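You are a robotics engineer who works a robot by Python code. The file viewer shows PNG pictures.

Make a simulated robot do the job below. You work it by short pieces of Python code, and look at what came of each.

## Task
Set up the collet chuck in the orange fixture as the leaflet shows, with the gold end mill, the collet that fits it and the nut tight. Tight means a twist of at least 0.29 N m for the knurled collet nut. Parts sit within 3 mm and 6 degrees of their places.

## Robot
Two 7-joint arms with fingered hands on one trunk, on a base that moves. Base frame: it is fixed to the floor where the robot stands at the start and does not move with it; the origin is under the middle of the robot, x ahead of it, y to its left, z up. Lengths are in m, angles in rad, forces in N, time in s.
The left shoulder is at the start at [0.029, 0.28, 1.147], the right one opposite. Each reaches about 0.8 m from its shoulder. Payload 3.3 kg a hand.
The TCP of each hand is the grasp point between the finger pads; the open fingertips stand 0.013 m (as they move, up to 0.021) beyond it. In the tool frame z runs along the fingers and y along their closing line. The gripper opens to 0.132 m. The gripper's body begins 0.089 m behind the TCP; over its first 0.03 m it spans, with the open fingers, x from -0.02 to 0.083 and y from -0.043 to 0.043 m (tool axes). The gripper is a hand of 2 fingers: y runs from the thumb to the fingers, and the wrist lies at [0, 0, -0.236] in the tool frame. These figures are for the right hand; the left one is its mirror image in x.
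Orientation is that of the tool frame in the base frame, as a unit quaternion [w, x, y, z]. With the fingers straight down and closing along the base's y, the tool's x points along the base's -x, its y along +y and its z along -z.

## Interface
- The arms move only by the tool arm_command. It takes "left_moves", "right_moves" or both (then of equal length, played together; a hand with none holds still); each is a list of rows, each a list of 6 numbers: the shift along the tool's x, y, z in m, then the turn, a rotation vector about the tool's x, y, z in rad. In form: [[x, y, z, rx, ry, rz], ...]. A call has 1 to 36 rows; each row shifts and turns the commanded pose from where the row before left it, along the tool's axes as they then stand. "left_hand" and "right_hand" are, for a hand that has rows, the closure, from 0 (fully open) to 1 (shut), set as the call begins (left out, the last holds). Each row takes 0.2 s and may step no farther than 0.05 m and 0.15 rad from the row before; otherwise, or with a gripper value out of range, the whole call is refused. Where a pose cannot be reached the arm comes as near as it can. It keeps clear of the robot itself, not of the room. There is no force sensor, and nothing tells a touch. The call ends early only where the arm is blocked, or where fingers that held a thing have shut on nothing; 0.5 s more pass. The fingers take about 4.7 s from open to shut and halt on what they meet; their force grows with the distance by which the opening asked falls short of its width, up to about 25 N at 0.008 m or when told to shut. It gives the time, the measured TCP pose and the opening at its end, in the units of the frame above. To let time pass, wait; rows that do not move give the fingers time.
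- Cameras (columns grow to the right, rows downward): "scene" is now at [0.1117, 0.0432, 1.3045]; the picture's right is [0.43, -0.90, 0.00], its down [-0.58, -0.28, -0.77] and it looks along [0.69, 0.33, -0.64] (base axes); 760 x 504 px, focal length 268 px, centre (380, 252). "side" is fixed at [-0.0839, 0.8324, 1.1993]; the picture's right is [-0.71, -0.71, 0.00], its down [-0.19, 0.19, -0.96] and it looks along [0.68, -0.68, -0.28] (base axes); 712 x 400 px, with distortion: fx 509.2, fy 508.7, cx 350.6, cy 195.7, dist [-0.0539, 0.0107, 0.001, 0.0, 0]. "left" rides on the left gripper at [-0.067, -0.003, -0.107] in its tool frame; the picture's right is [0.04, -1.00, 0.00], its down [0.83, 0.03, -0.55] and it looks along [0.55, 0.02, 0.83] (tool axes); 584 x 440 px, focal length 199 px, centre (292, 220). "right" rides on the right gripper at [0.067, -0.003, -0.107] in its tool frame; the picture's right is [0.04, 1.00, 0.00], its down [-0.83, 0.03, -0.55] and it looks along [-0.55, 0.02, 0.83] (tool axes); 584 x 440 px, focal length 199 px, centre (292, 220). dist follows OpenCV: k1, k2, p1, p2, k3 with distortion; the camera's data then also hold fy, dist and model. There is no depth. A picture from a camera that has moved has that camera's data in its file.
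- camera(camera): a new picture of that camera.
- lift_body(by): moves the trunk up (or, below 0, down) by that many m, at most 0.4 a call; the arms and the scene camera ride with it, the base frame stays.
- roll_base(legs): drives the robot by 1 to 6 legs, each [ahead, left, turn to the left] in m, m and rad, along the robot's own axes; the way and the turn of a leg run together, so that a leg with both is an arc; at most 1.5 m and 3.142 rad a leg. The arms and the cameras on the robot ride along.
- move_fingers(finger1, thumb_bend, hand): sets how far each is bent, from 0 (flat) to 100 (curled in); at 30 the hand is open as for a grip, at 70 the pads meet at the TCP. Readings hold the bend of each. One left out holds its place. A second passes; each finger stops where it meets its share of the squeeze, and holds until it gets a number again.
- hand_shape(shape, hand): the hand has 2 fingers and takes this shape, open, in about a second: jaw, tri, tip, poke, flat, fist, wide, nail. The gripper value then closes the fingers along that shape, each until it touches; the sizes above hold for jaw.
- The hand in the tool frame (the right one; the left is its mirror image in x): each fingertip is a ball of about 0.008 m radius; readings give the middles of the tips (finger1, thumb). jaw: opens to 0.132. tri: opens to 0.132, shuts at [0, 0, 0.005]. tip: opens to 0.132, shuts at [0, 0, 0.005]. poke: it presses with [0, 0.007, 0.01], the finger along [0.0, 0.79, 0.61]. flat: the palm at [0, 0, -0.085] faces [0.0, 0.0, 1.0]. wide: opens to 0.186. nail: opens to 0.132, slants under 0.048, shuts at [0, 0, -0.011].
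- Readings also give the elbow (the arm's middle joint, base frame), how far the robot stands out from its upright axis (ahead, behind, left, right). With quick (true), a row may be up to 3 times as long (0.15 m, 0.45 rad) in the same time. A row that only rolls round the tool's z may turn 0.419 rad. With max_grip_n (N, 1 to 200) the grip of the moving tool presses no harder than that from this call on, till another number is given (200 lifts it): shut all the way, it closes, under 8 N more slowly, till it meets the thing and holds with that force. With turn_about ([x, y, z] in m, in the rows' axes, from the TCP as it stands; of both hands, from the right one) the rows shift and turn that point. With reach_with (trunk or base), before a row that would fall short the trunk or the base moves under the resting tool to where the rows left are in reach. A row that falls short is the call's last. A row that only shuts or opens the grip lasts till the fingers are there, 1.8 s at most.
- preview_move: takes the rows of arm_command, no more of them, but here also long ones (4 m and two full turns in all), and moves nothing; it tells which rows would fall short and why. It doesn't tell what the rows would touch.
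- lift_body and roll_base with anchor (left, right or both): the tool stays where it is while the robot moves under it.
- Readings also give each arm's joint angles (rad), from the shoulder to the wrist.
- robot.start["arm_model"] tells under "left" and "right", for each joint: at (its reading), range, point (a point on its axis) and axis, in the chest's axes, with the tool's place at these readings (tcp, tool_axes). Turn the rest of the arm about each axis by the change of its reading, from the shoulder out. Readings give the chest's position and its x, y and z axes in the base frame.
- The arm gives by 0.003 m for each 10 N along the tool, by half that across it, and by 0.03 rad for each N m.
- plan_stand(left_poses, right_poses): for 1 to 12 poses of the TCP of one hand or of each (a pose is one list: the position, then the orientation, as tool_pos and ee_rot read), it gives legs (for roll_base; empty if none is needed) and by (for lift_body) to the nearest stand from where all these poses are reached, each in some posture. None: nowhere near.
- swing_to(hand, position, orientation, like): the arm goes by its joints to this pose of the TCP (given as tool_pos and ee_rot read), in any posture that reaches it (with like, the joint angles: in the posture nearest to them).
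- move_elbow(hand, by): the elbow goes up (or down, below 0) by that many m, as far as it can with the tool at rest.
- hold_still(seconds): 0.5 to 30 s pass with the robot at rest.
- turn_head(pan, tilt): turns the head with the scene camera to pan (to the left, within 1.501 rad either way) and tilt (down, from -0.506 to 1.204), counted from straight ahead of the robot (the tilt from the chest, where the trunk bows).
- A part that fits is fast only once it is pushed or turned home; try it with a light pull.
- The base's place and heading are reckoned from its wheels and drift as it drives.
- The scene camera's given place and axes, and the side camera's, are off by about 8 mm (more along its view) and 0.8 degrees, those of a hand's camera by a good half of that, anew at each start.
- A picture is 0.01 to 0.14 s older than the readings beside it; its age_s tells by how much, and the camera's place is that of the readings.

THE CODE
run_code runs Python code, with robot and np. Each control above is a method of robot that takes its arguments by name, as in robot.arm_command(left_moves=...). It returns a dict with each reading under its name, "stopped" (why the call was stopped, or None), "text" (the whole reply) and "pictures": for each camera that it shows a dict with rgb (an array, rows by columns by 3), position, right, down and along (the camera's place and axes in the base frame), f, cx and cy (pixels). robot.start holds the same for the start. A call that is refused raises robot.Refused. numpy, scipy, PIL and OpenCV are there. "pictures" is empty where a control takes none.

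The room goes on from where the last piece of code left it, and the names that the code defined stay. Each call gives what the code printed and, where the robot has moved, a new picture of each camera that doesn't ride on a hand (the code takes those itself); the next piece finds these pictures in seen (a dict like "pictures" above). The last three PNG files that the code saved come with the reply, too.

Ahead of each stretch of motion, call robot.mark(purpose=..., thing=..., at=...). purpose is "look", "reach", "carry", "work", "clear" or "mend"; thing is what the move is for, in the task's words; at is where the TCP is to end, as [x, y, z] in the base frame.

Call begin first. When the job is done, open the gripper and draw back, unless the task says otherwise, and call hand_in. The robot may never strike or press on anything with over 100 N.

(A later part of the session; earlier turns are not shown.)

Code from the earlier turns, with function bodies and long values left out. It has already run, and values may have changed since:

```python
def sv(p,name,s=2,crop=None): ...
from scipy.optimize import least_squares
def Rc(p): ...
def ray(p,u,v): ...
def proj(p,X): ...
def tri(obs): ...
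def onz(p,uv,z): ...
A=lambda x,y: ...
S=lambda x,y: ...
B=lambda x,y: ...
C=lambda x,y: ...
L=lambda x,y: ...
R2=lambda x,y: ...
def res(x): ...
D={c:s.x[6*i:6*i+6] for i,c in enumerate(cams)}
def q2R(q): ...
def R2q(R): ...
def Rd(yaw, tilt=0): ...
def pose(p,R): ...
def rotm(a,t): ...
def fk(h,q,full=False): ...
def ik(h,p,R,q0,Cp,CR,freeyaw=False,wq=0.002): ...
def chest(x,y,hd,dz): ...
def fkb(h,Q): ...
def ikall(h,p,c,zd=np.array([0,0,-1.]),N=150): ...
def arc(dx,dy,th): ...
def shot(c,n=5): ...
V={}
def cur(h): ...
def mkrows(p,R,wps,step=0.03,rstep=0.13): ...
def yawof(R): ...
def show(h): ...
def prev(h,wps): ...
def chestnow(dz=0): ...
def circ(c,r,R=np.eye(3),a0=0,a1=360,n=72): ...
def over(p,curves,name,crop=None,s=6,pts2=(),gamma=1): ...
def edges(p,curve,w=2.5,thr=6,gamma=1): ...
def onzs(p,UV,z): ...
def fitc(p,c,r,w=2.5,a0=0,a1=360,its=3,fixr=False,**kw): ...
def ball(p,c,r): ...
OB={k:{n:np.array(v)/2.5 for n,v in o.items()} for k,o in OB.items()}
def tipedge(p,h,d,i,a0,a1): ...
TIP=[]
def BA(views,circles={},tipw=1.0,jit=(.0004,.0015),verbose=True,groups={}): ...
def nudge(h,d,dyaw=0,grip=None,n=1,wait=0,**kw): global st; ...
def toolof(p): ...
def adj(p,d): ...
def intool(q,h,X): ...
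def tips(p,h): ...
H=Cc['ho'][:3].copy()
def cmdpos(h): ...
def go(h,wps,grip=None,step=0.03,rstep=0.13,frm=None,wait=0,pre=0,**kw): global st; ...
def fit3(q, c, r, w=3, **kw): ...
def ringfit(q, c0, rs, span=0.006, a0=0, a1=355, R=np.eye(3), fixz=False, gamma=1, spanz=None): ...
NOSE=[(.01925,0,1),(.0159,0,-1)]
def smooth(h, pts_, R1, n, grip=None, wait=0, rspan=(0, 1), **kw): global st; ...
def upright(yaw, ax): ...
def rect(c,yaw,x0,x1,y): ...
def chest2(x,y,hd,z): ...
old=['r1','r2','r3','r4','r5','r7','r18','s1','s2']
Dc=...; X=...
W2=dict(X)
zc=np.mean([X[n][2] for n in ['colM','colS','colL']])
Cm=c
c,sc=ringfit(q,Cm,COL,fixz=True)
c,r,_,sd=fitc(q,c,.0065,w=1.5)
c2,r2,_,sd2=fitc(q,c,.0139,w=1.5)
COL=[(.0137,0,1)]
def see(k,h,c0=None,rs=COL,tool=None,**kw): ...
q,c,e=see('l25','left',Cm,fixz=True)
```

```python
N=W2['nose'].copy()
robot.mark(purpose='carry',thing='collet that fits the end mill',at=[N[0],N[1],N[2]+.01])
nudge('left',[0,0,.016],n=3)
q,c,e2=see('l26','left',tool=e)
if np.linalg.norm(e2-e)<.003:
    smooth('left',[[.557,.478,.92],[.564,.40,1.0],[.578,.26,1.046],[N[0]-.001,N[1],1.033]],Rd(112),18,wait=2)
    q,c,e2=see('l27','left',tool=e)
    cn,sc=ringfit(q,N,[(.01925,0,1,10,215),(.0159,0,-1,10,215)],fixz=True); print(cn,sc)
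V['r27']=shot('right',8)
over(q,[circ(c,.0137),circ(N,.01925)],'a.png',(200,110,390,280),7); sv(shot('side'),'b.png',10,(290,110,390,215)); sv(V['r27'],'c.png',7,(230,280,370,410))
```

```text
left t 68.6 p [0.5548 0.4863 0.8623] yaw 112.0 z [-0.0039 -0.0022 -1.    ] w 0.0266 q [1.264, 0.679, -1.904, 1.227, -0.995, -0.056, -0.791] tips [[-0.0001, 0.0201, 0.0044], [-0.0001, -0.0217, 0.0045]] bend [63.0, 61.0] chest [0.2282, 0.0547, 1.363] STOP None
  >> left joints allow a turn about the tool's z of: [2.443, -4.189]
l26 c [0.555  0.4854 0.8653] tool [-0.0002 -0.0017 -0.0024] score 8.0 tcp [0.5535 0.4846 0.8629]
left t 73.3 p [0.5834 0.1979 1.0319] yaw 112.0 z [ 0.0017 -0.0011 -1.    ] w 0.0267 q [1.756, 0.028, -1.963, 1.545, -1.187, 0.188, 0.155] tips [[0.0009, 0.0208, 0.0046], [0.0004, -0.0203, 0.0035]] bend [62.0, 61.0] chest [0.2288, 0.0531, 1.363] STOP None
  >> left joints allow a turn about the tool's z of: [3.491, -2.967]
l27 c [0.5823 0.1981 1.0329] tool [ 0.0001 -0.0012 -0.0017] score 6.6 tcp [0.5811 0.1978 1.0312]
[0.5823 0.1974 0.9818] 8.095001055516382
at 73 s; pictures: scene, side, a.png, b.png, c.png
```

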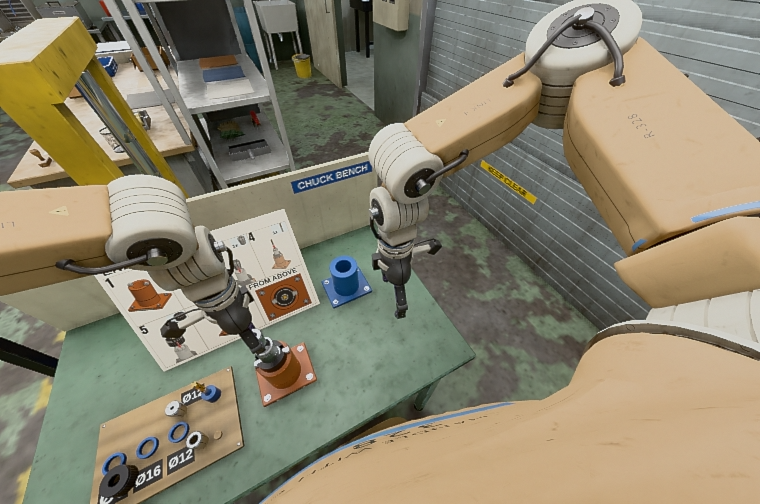

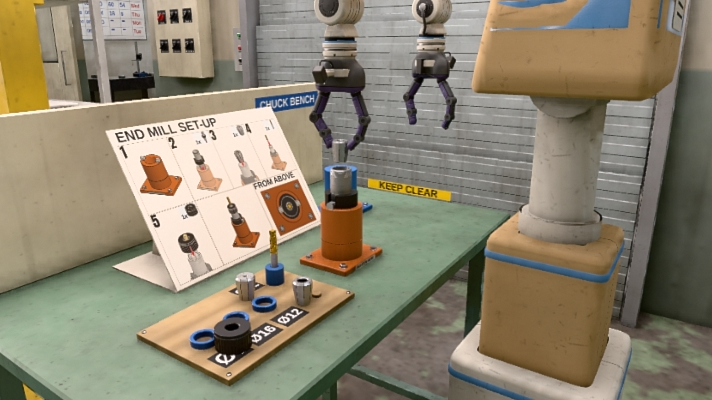

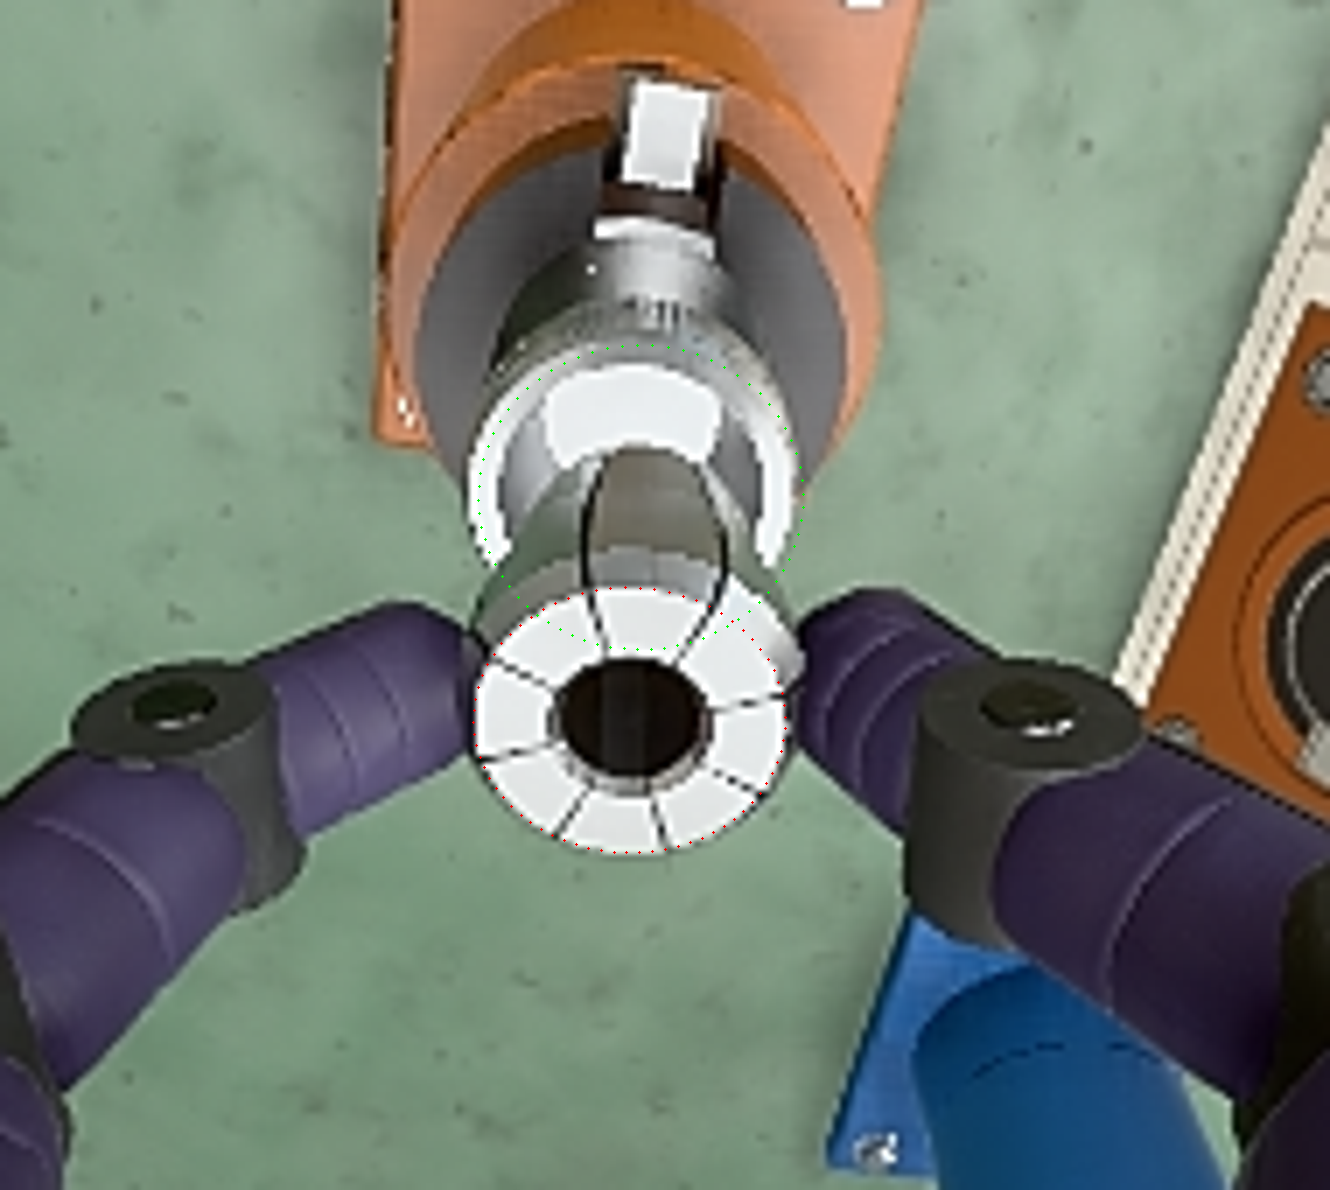

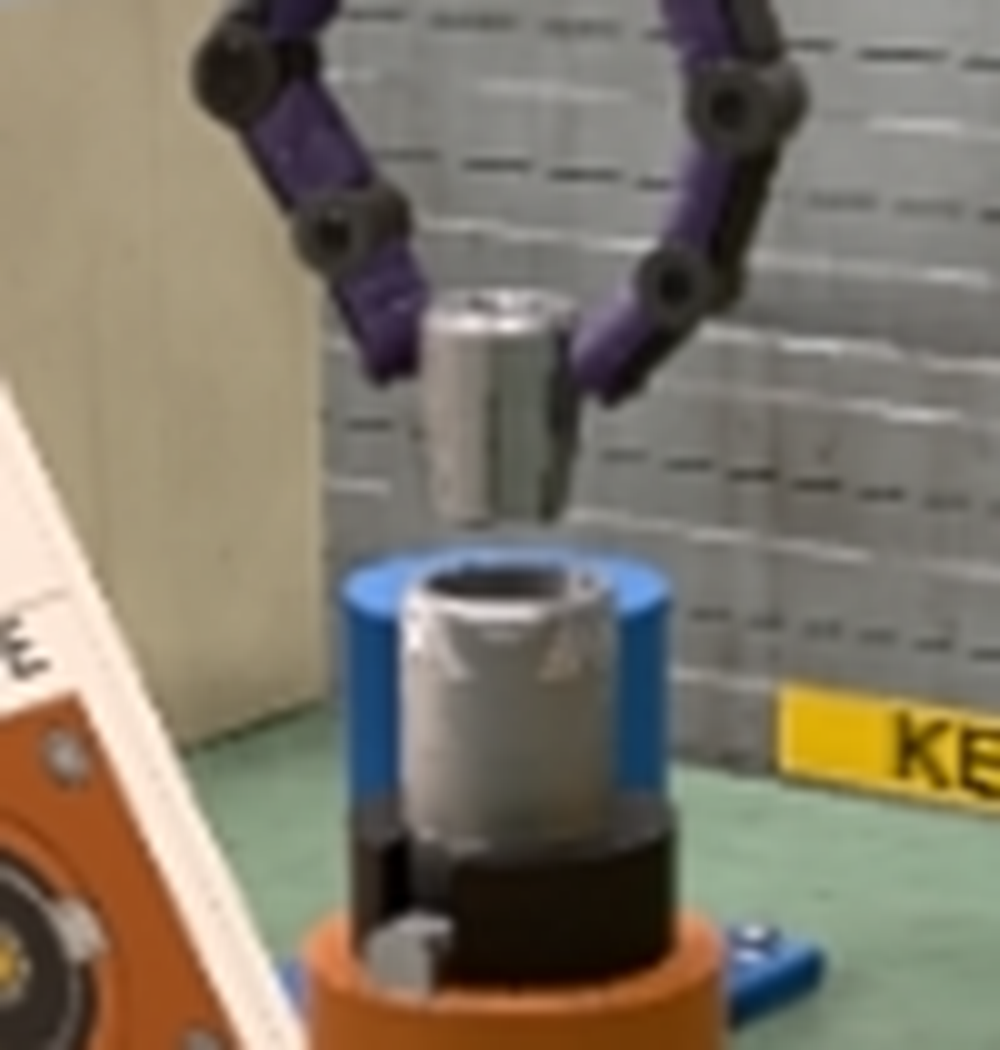

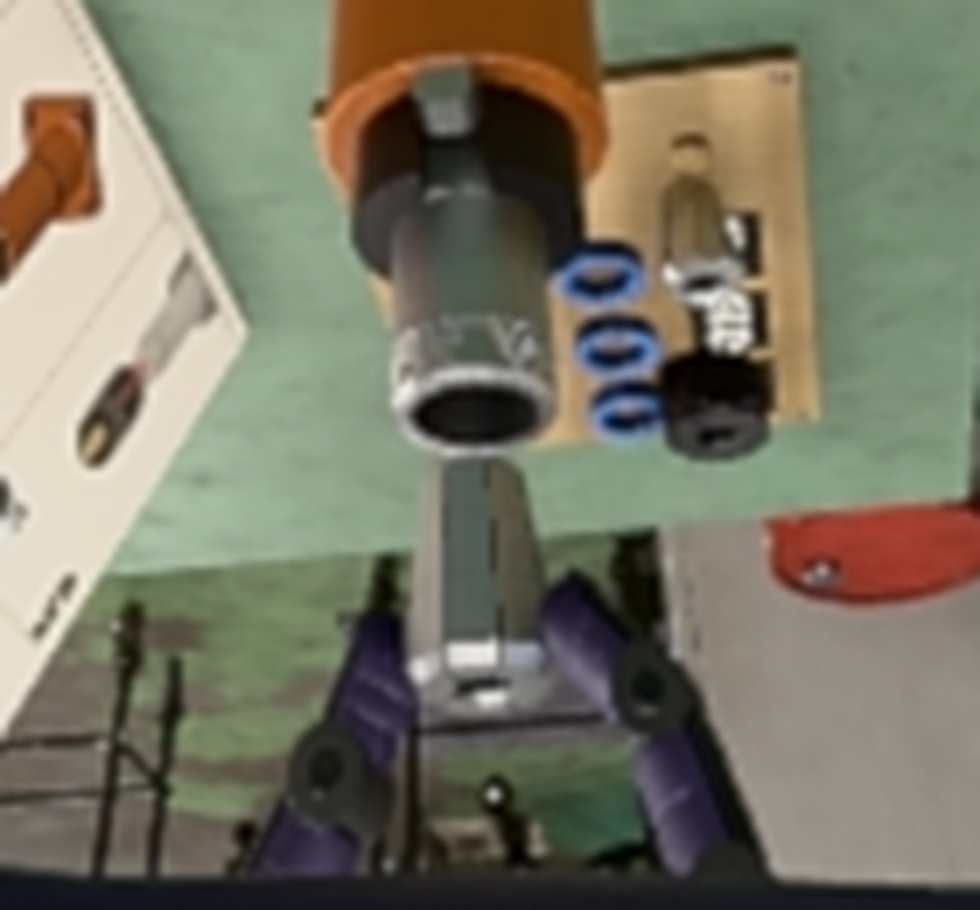

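```python
cp=cmdpos('left'); print(cp); R=cur('left')[1]
go('left',[(cp+[-.0003,-.001,-.016],R,.008),([cp[0]-.0003,cp[1]-.001,.9945],R,.005)],frm=(cp,R),wait=1)
q,c,e2=see('l28','left',tool=e)
cn,sc=ringfit(q,N,[(.01925,0,1,40,185),(.0159,0,0,60,165)],fixz=True,span=.002); print(cn,sc)
V['r28']=shot('right',8)
over(q,[circ(c,.0137),circ(cn,.01925)],'a.png',(200,110,390,280),7); sv(shot('side'),'b.png',10,(290,110,390,215)); sv(V['r28'],'c.png',7,(230,280,370,410))
```

```text
[0.5826 0.1972 1.0323]
left t 75.2 p [0.5815 0.1963 0.9949] yaw 112.0 z [ 0.0017 -0.0011 -1.    ] w 0.0267 q [1.674, 0.007, -2.007, 1.492, -1.141, 0.129, 0.129] tips [[0.0009, 0.0208, 0.0046], [0.0004, -0.0203, 0.0035]] bend [62.0, 61.0] chest [0.2289, 0.053, 1.363] STOP None
  >> left joints allow a turn about the tool's z of: [3.316, -2.967]
l28 c [0.5829 0.1983 0.9983] tool [-0.0001 -0.001  -0.0021] score 6.7 tcp [0.5819 0.1979 0.9962]
[0.5839 0.199  0.9818] 9.733230082683855
at 75 s; pictures: scene, side, a.png, b.png, c.png
```

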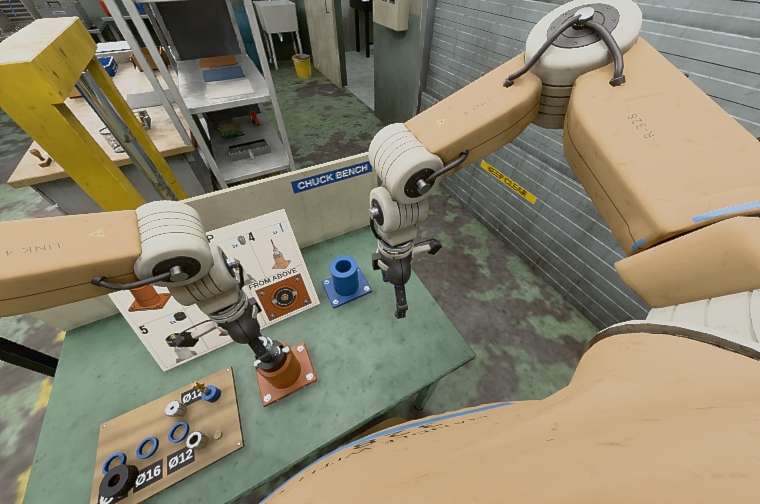

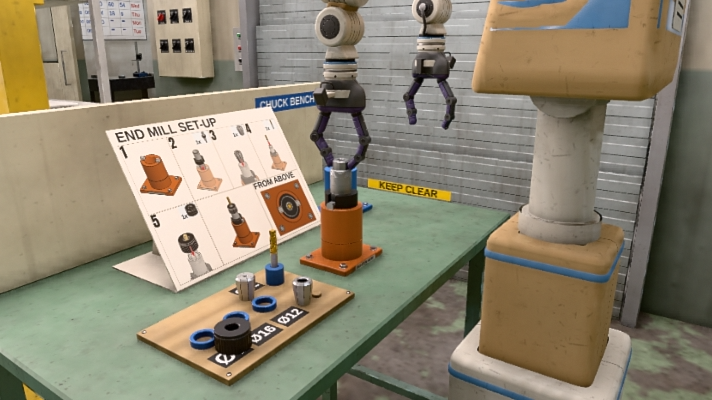

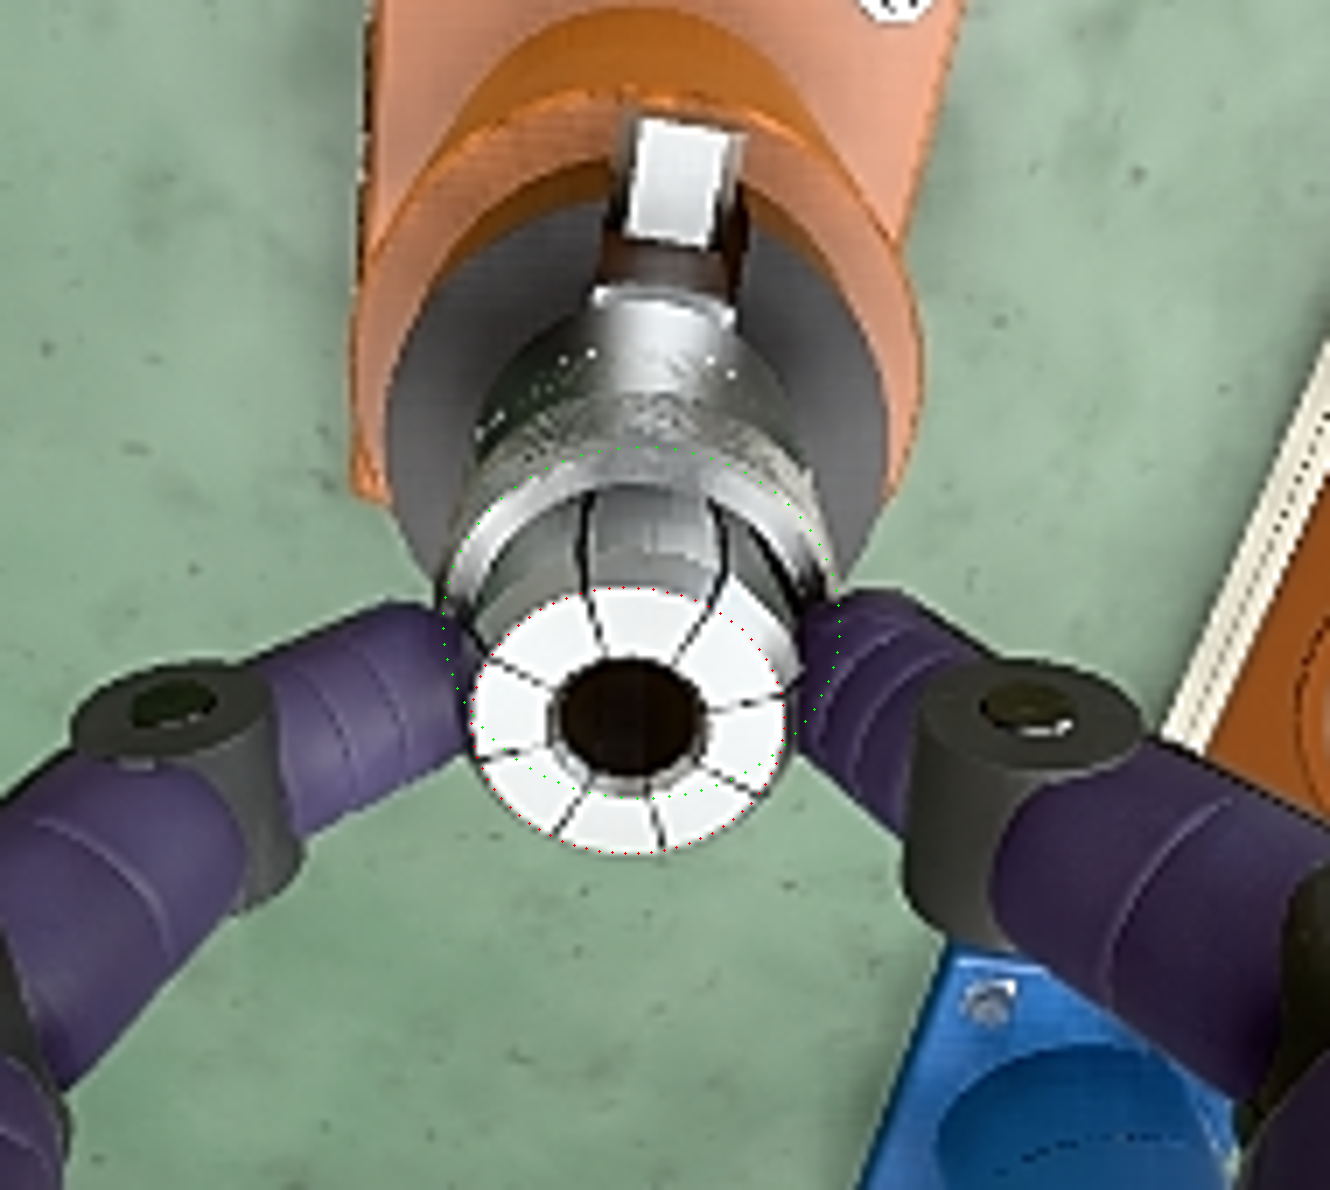

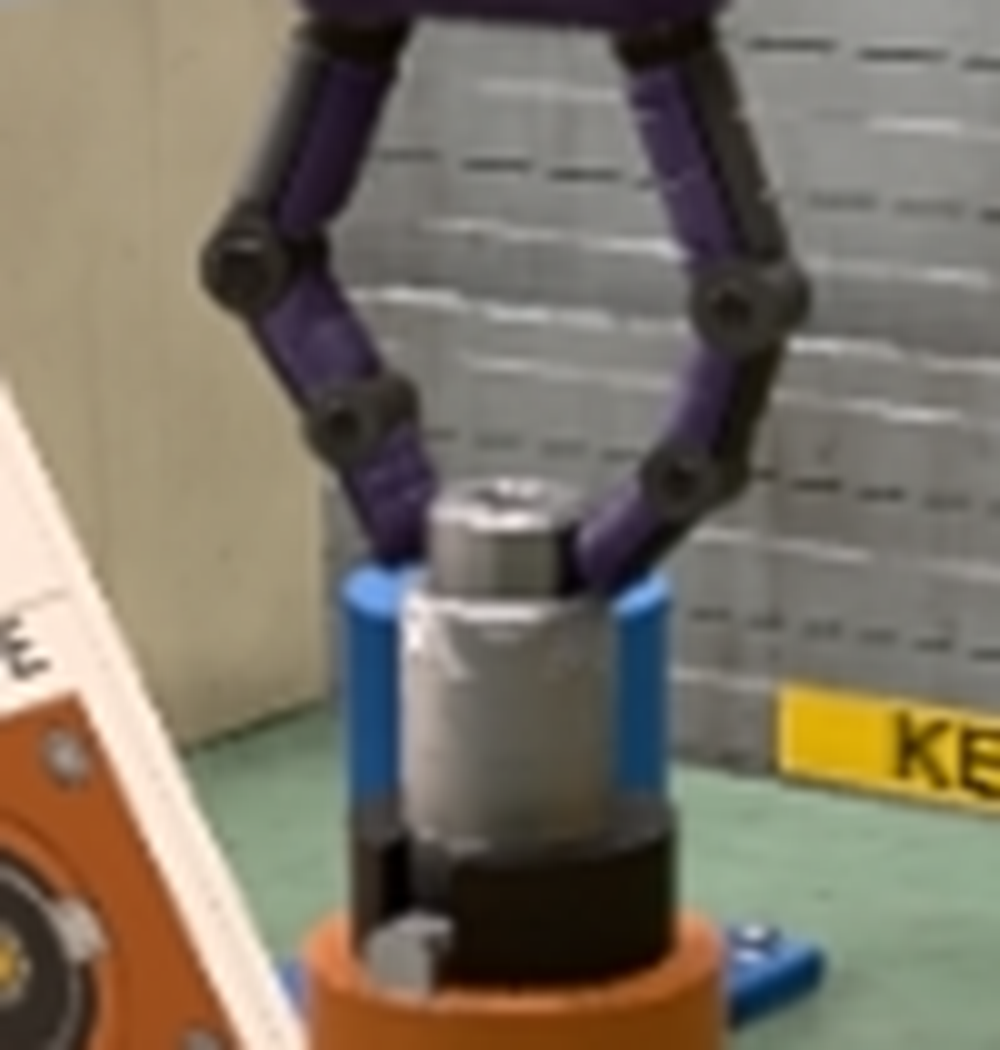

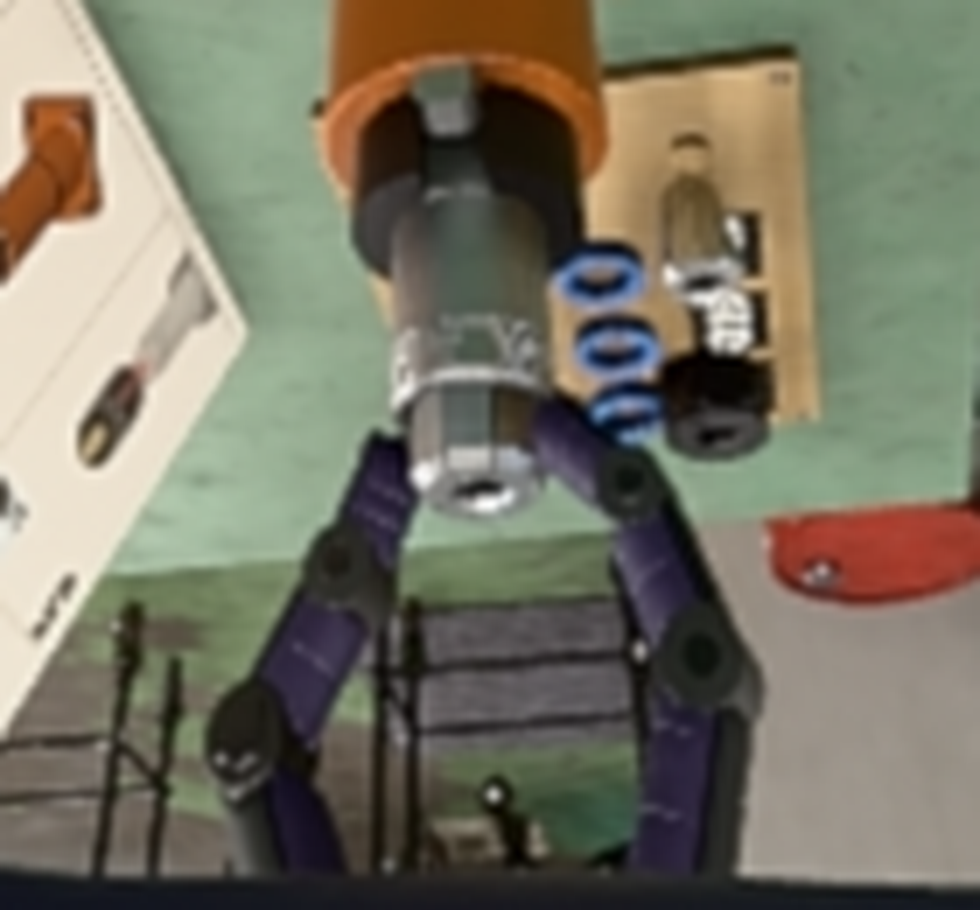

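```python
nudge('left',[.0003,.0002,-.0015])
robot.mark(purpose='clear',thing='collet that fits the end mill',at=[N[0],N[1],1.015])
nudge('left',[0,0,0],grip=0.65,wait=1)
q,c,e2=see('l29','left',N+[0,0,.011])
cn,sc=ringfit(q,N,[(.01925,0,1,20,205),(.0159,0,0,60,165)],fixz=True,span=.002); print(cn,sc)
V['r29']=shot('right',8); V['d29']=shot('side')
over(q,[circ(c,.0137),circ(cn,.01925)],'a.png',(200,110,390,280),7); sv(V['d29'],'b.png',10,(290,110,390,215)); sv(V['r29'],'c.png',7,(230,280,370,410))
```

```text
left t 75.9 p [0.5829 0.1963 0.9936] yaw 112.0 z [ 0.0017 -0.0011 -1.    ] w 0.0267 q [1.67, 0.005, -2.009, 1.487, -1.14, 0.129, 0.127] tips [[0.0009, 0.0208, 0.0046], [0.0004, -0.0203, 0.0035]] bend [62.0, 61.0] chest [0.2288, 0.053, 1.3631] STOP None
  >> left joints allow a turn about the tool's z of: [3.316, -2.967]
left t 77.0 p [0.5825 0.1963 0.9932] yaw 112.0 z [ 0.0017 -0.0011 -1.    ] w 0.046 q [1.67, 0.005, -2.009, 1.489, -1.138, 0.127, 0.129] tips [[0.0006, 0.0321, 0.0053], [-0.0004, -0.0315, 0.0054]] bend [56.0, 56.0] chest [0.2287, 0.0529, 1.3631] STOP None
  >> left joints allow a turn about the tool's z of: [3.316, -2.967]
l29 c [0.5839 0.1962 0.9916] tool [ 0.0009 -0.0021  0.001 ] score 6.6 tcp [0.5816 0.1963 0.9926]
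[0.5835 0.1975 0.9818] 12.66538565352918
at 77 s; pictures: scene, side, a.png, b.png, c.png
```

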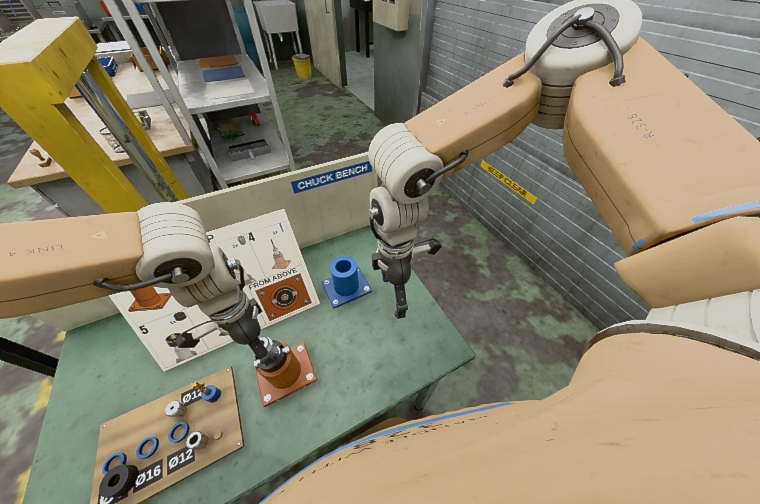

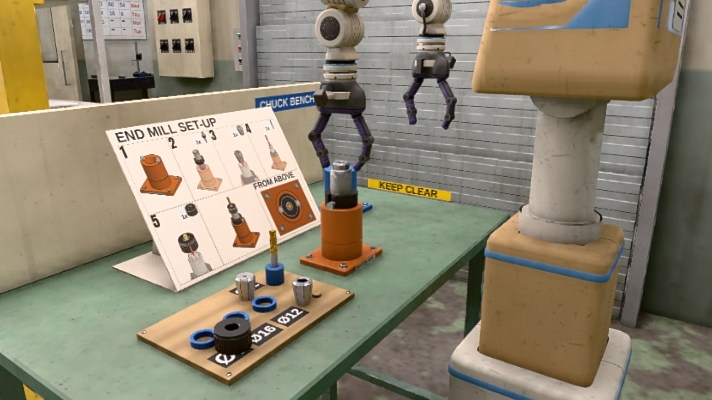

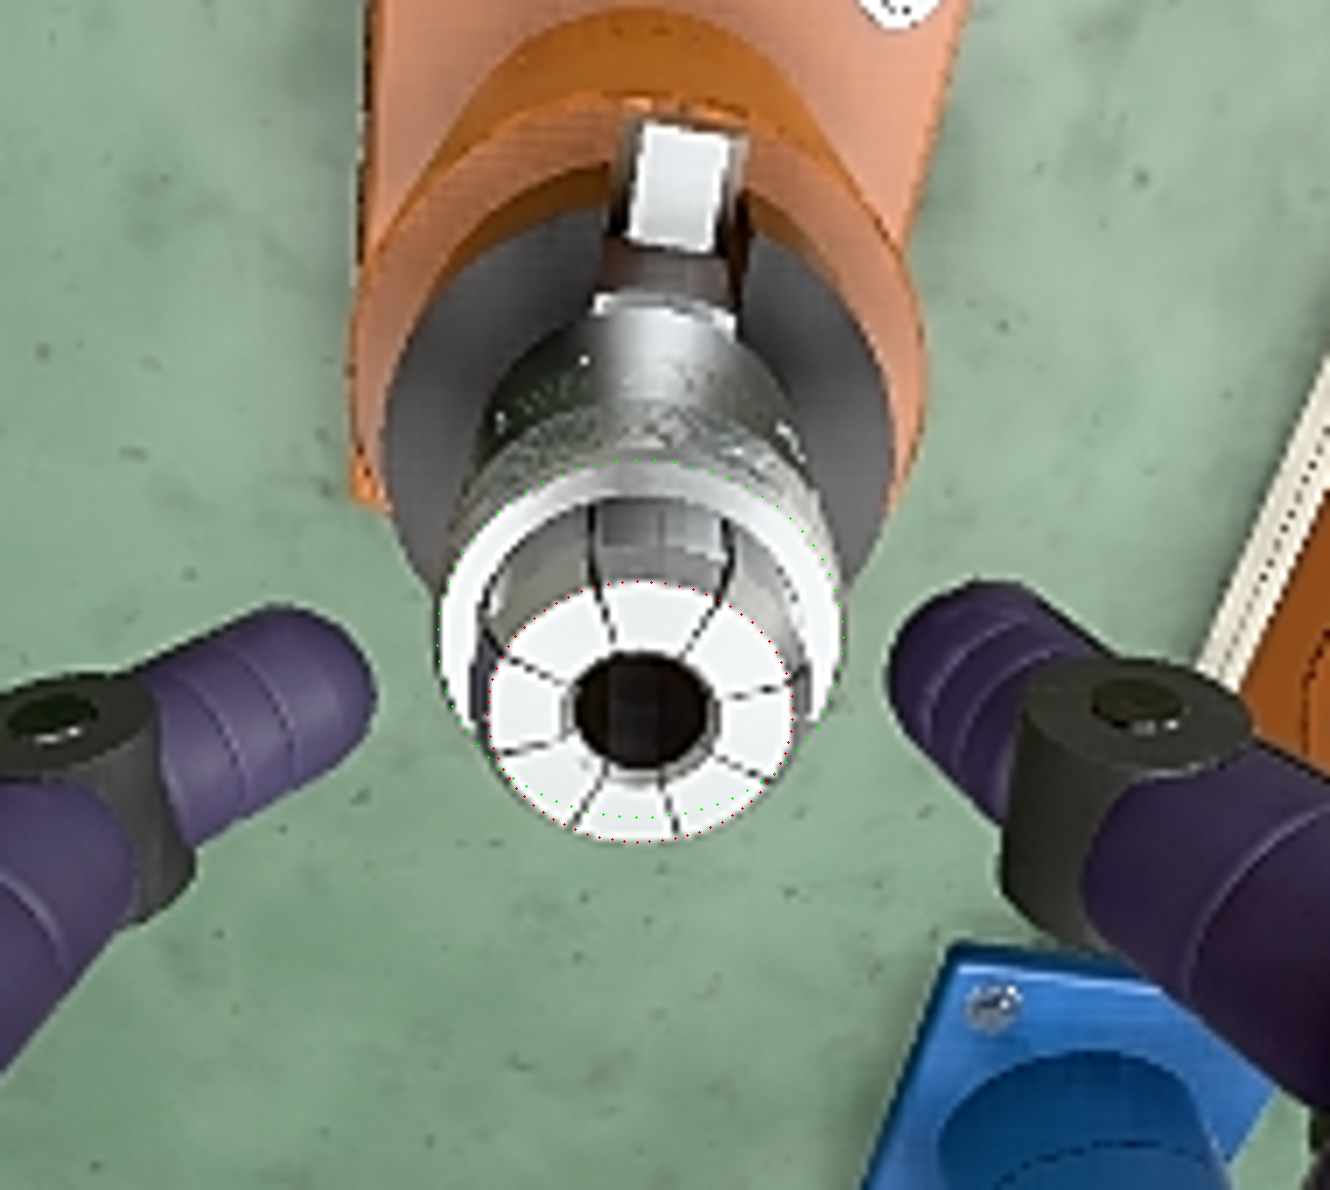

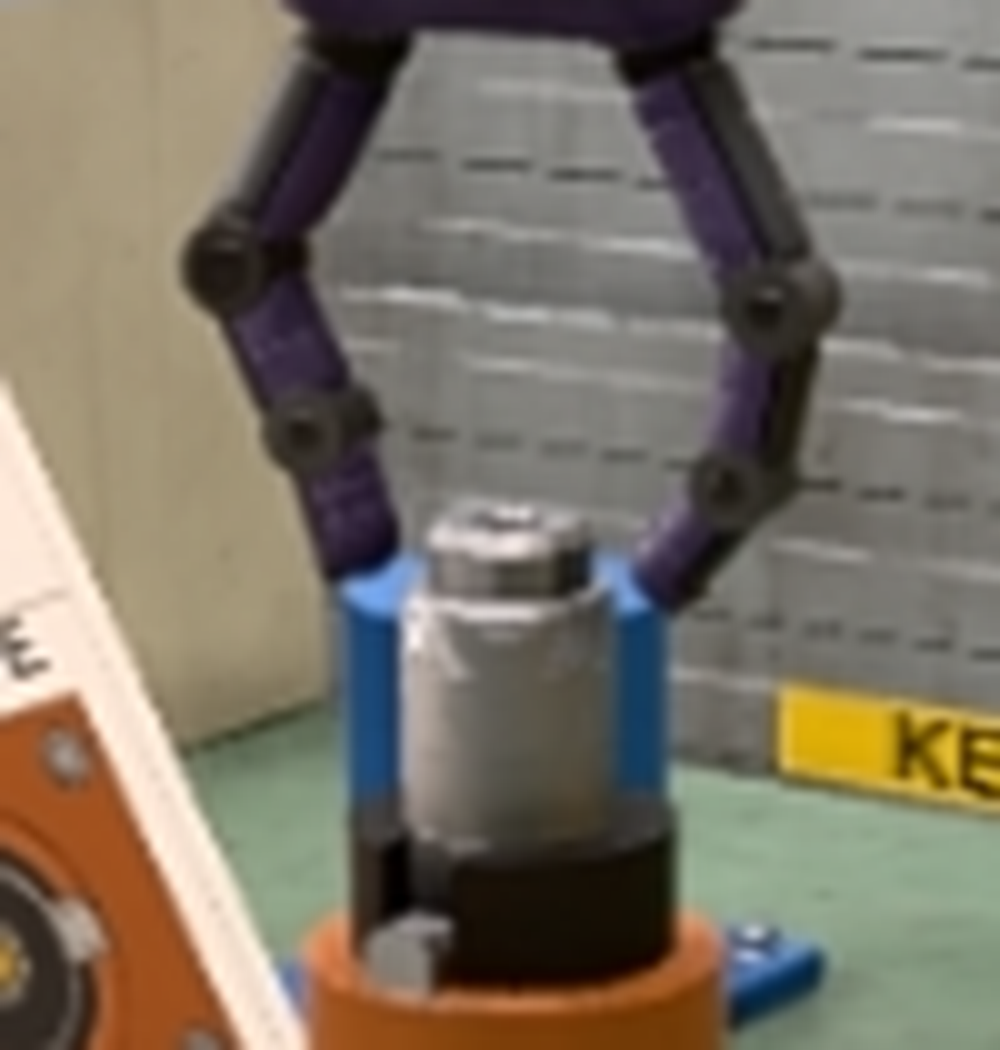

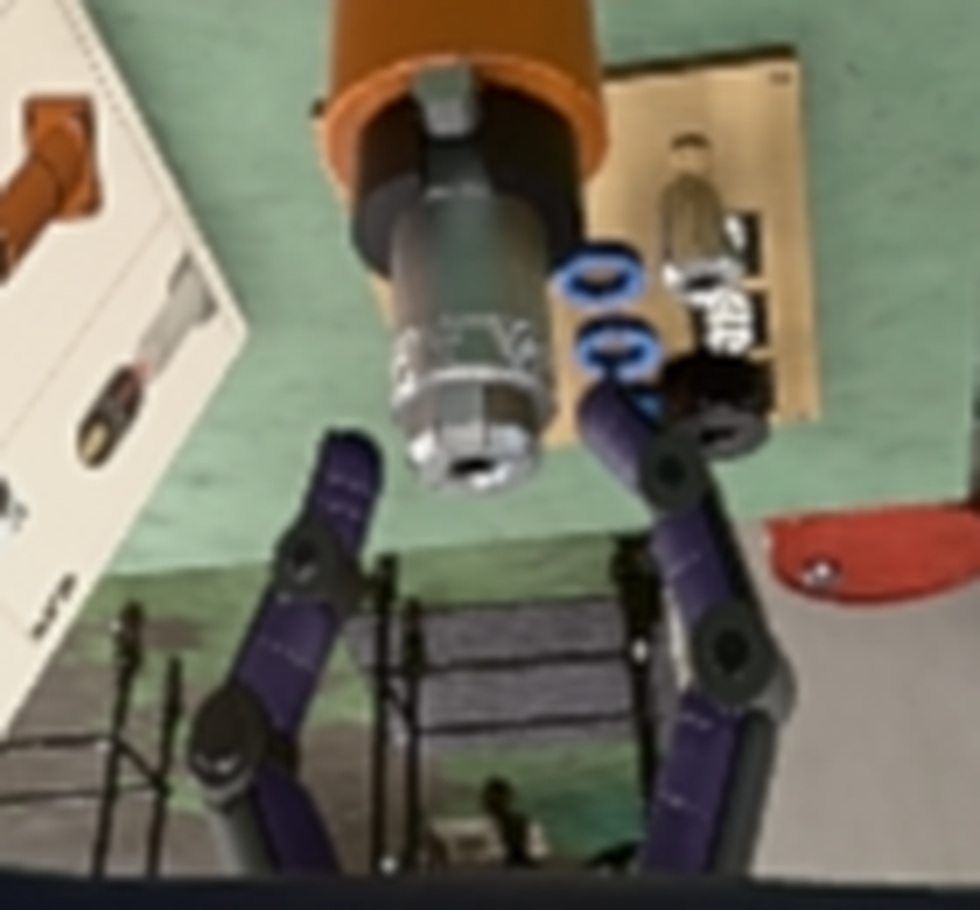

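```python
Ml=W2['mill'].copy()
robot.mark(purpose='reach',thing='gold end mill',at=[Ml[0],Ml[1],.865])
smooth('left',[[.5825,.198,1.012],[.581,.225,1.024],[.577,.32,.985],[Ml[0]-.001,Ml[1],.928]],Rd(112),13,grip=0.7,wait=2)
V['l30']=shot('left'); q=adj(V['l30'],D['left']); V['d30']=shot('side')
over(q,[circ(Ml,.006),circ([Ml[0],Ml[1],.838],.0155)],'a.png',(220,110,370,250),8); sv(V['d30'],'b.png',10,(225,190,325,295))
```

```text
left t 80.9 p [0.5754 0.3649 0.9288] yaw 112.0 z [ 0.0017 -0.0011 -1.    ] w 0.0398 q [1.573, 0.424, -2.169, 1.532, -0.969, 0.017, -0.248] tips [[-0.0004, 0.0272, 0.0054], [-0.0003, -0.028, 0.0048]] bend [58.0, 58.0] chest [0.2298, 0.0533, 1.3653] STOP None
  >> left joints allow a turn about the tool's z of: [2.793, -3.491]
at 81 s; pictures: scene, side, a.png, b.png
```

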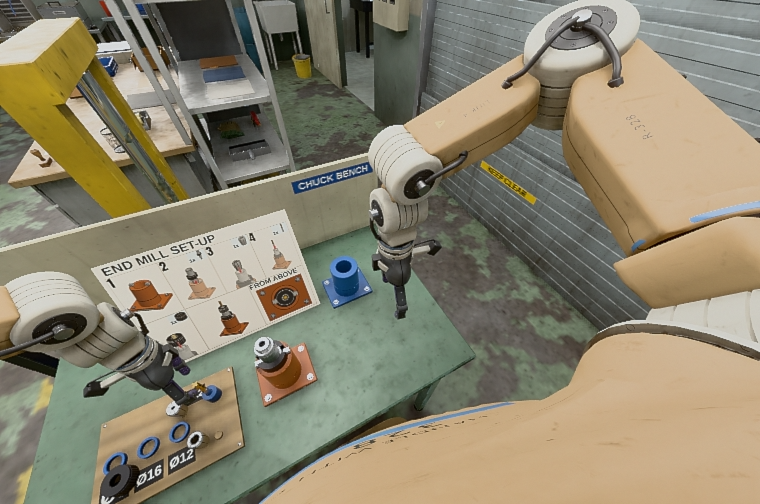

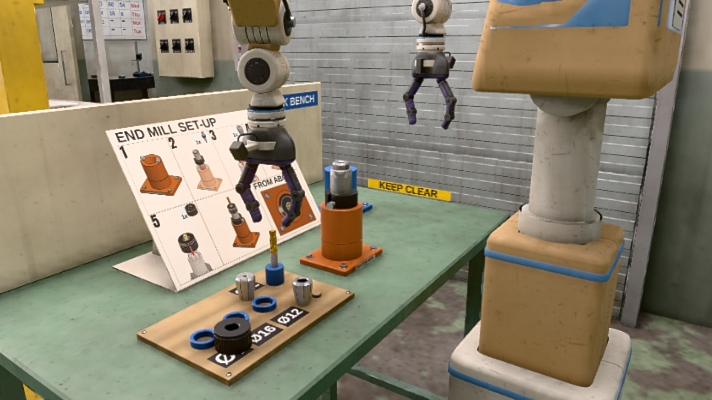

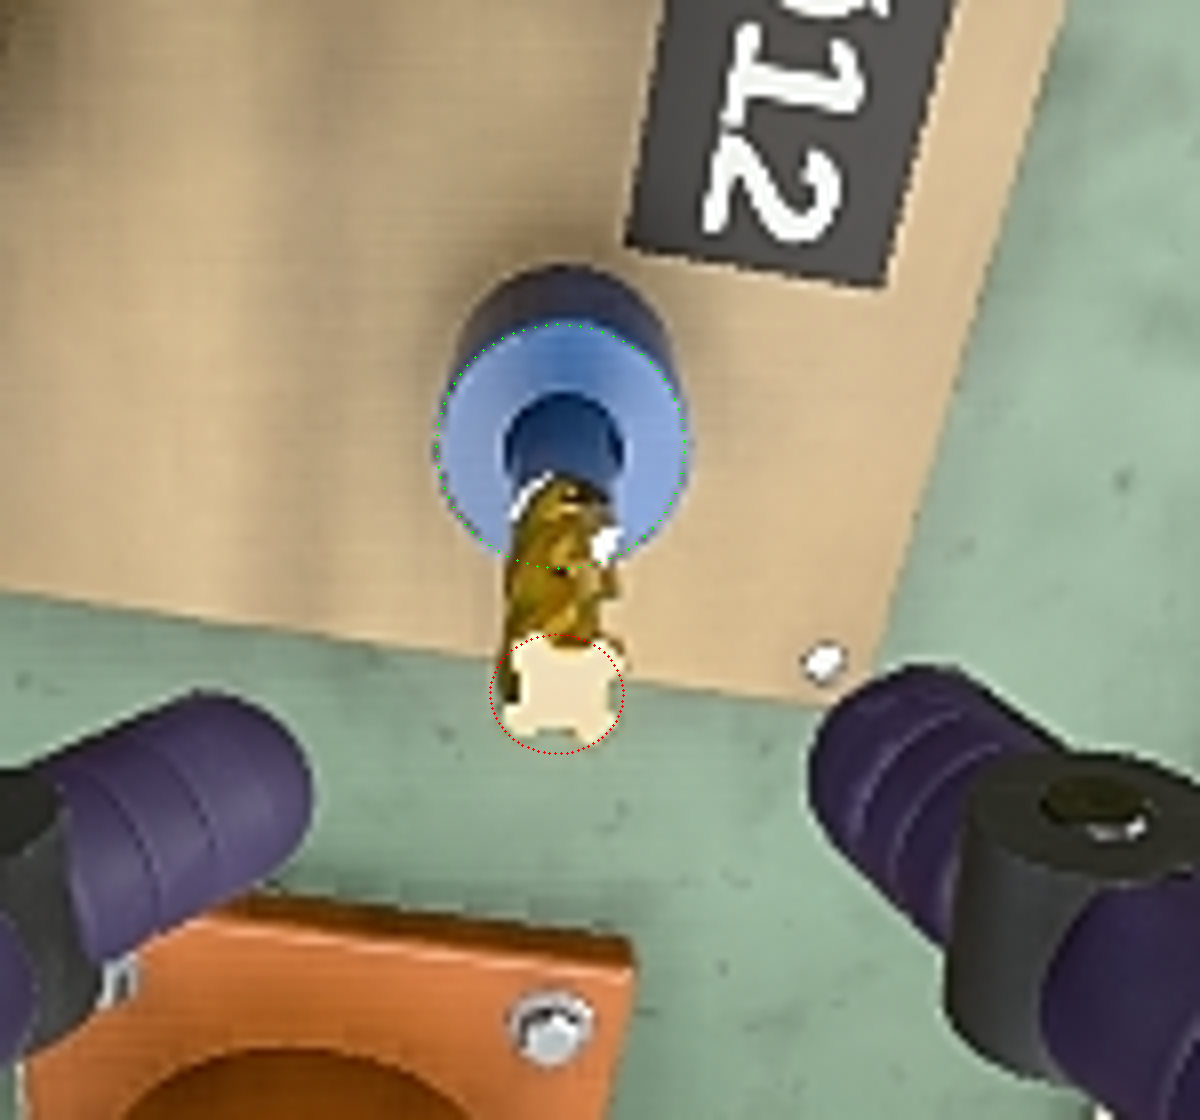

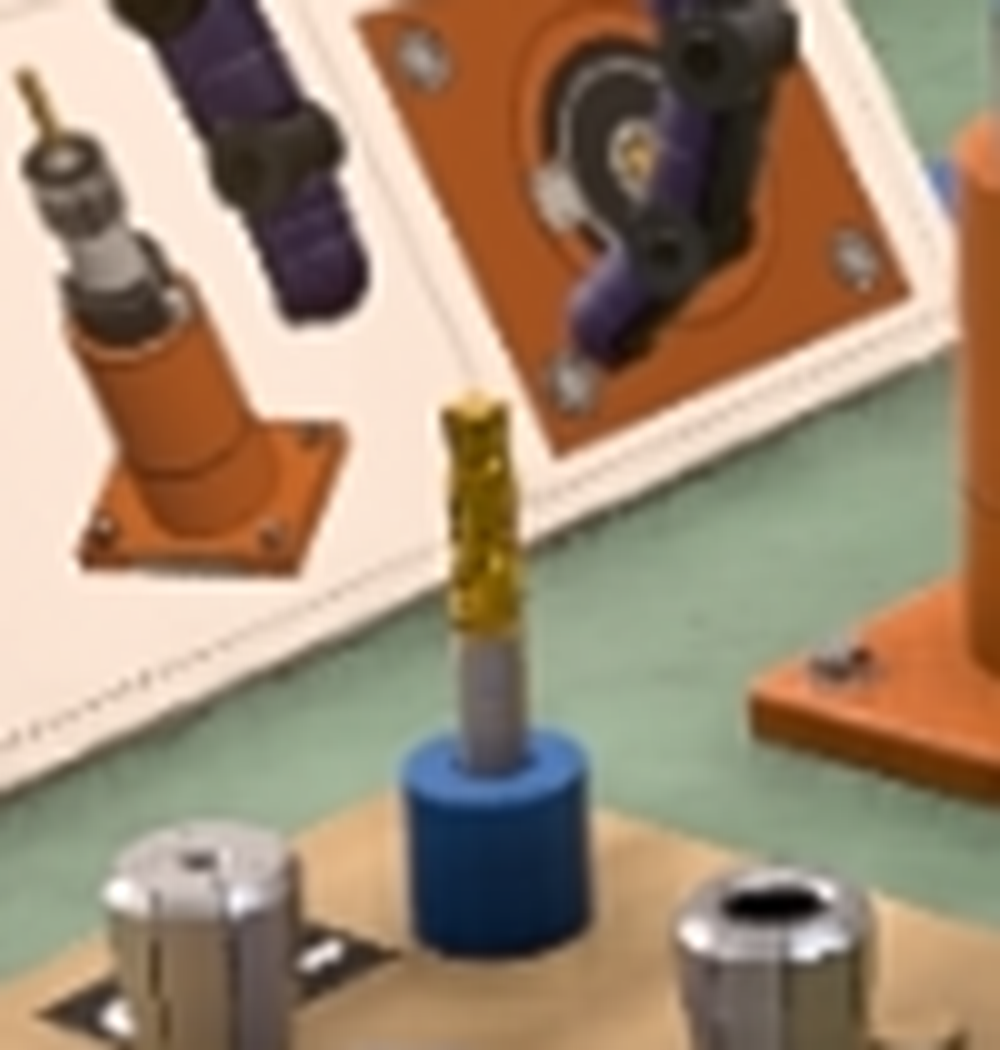

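```python
SL=[(.0158,0,0,-20,245)]
cs,sc=ringfit(q,np.array([Ml[0],Ml[1],.8375]),SL,fixz=True,span=.002); print(cs,sc, onz(q,(220+563/8,110+687/8),.9043),toolof(q)[0],cmdpos('left'))
smooth('left',[[.5745,.3637,.864]],Rd(112),7,wait=3)
q,c,e=see('l31','left',[Ml[0],Ml[1],.8375],[(.0158,0,0,20,205)],fixz=True,span=.003)
over(q,[circ(c+[0,0,.067],.006),circ(c,.0158)],'a.png',(220,150,370,310),7); sv(shot('side'),'b.png',10,(225,190,325,295))
```

```text
[0.5757 0.3633 0.8375] 4.448505217801505 [0.5752 0.3645 0.9043] [0.5738 0.3643 0.9276] [0.5734 0.3636 0.9278]
left t 83.1 p [0.5747 0.3652 0.8628] yaw 112.0 z [-0.0033  0.0022 -1.    ] w 0.0398 q [1.396, 0.356, -2.183, 1.318, -0.881, -0.007, -0.349] tips [[-0.0004, 0.0272, 0.0054], [-0.0003, -0.028, 0.0048]] bend [58.0, 58.0] chest [0.2291, 0.0536, 1.3622] STOP None
  >> left joints allow a turn about the tool's z of: [2.793, -3.84]
l31 c [0.5752 0.3652 0.8375] tool [ 0.0014 -0.0019  0.0247] score 4.5 tcp [0.573  0.3657 0.8622]
at 83 s; pictures: scene, side, a.png, b.png
```

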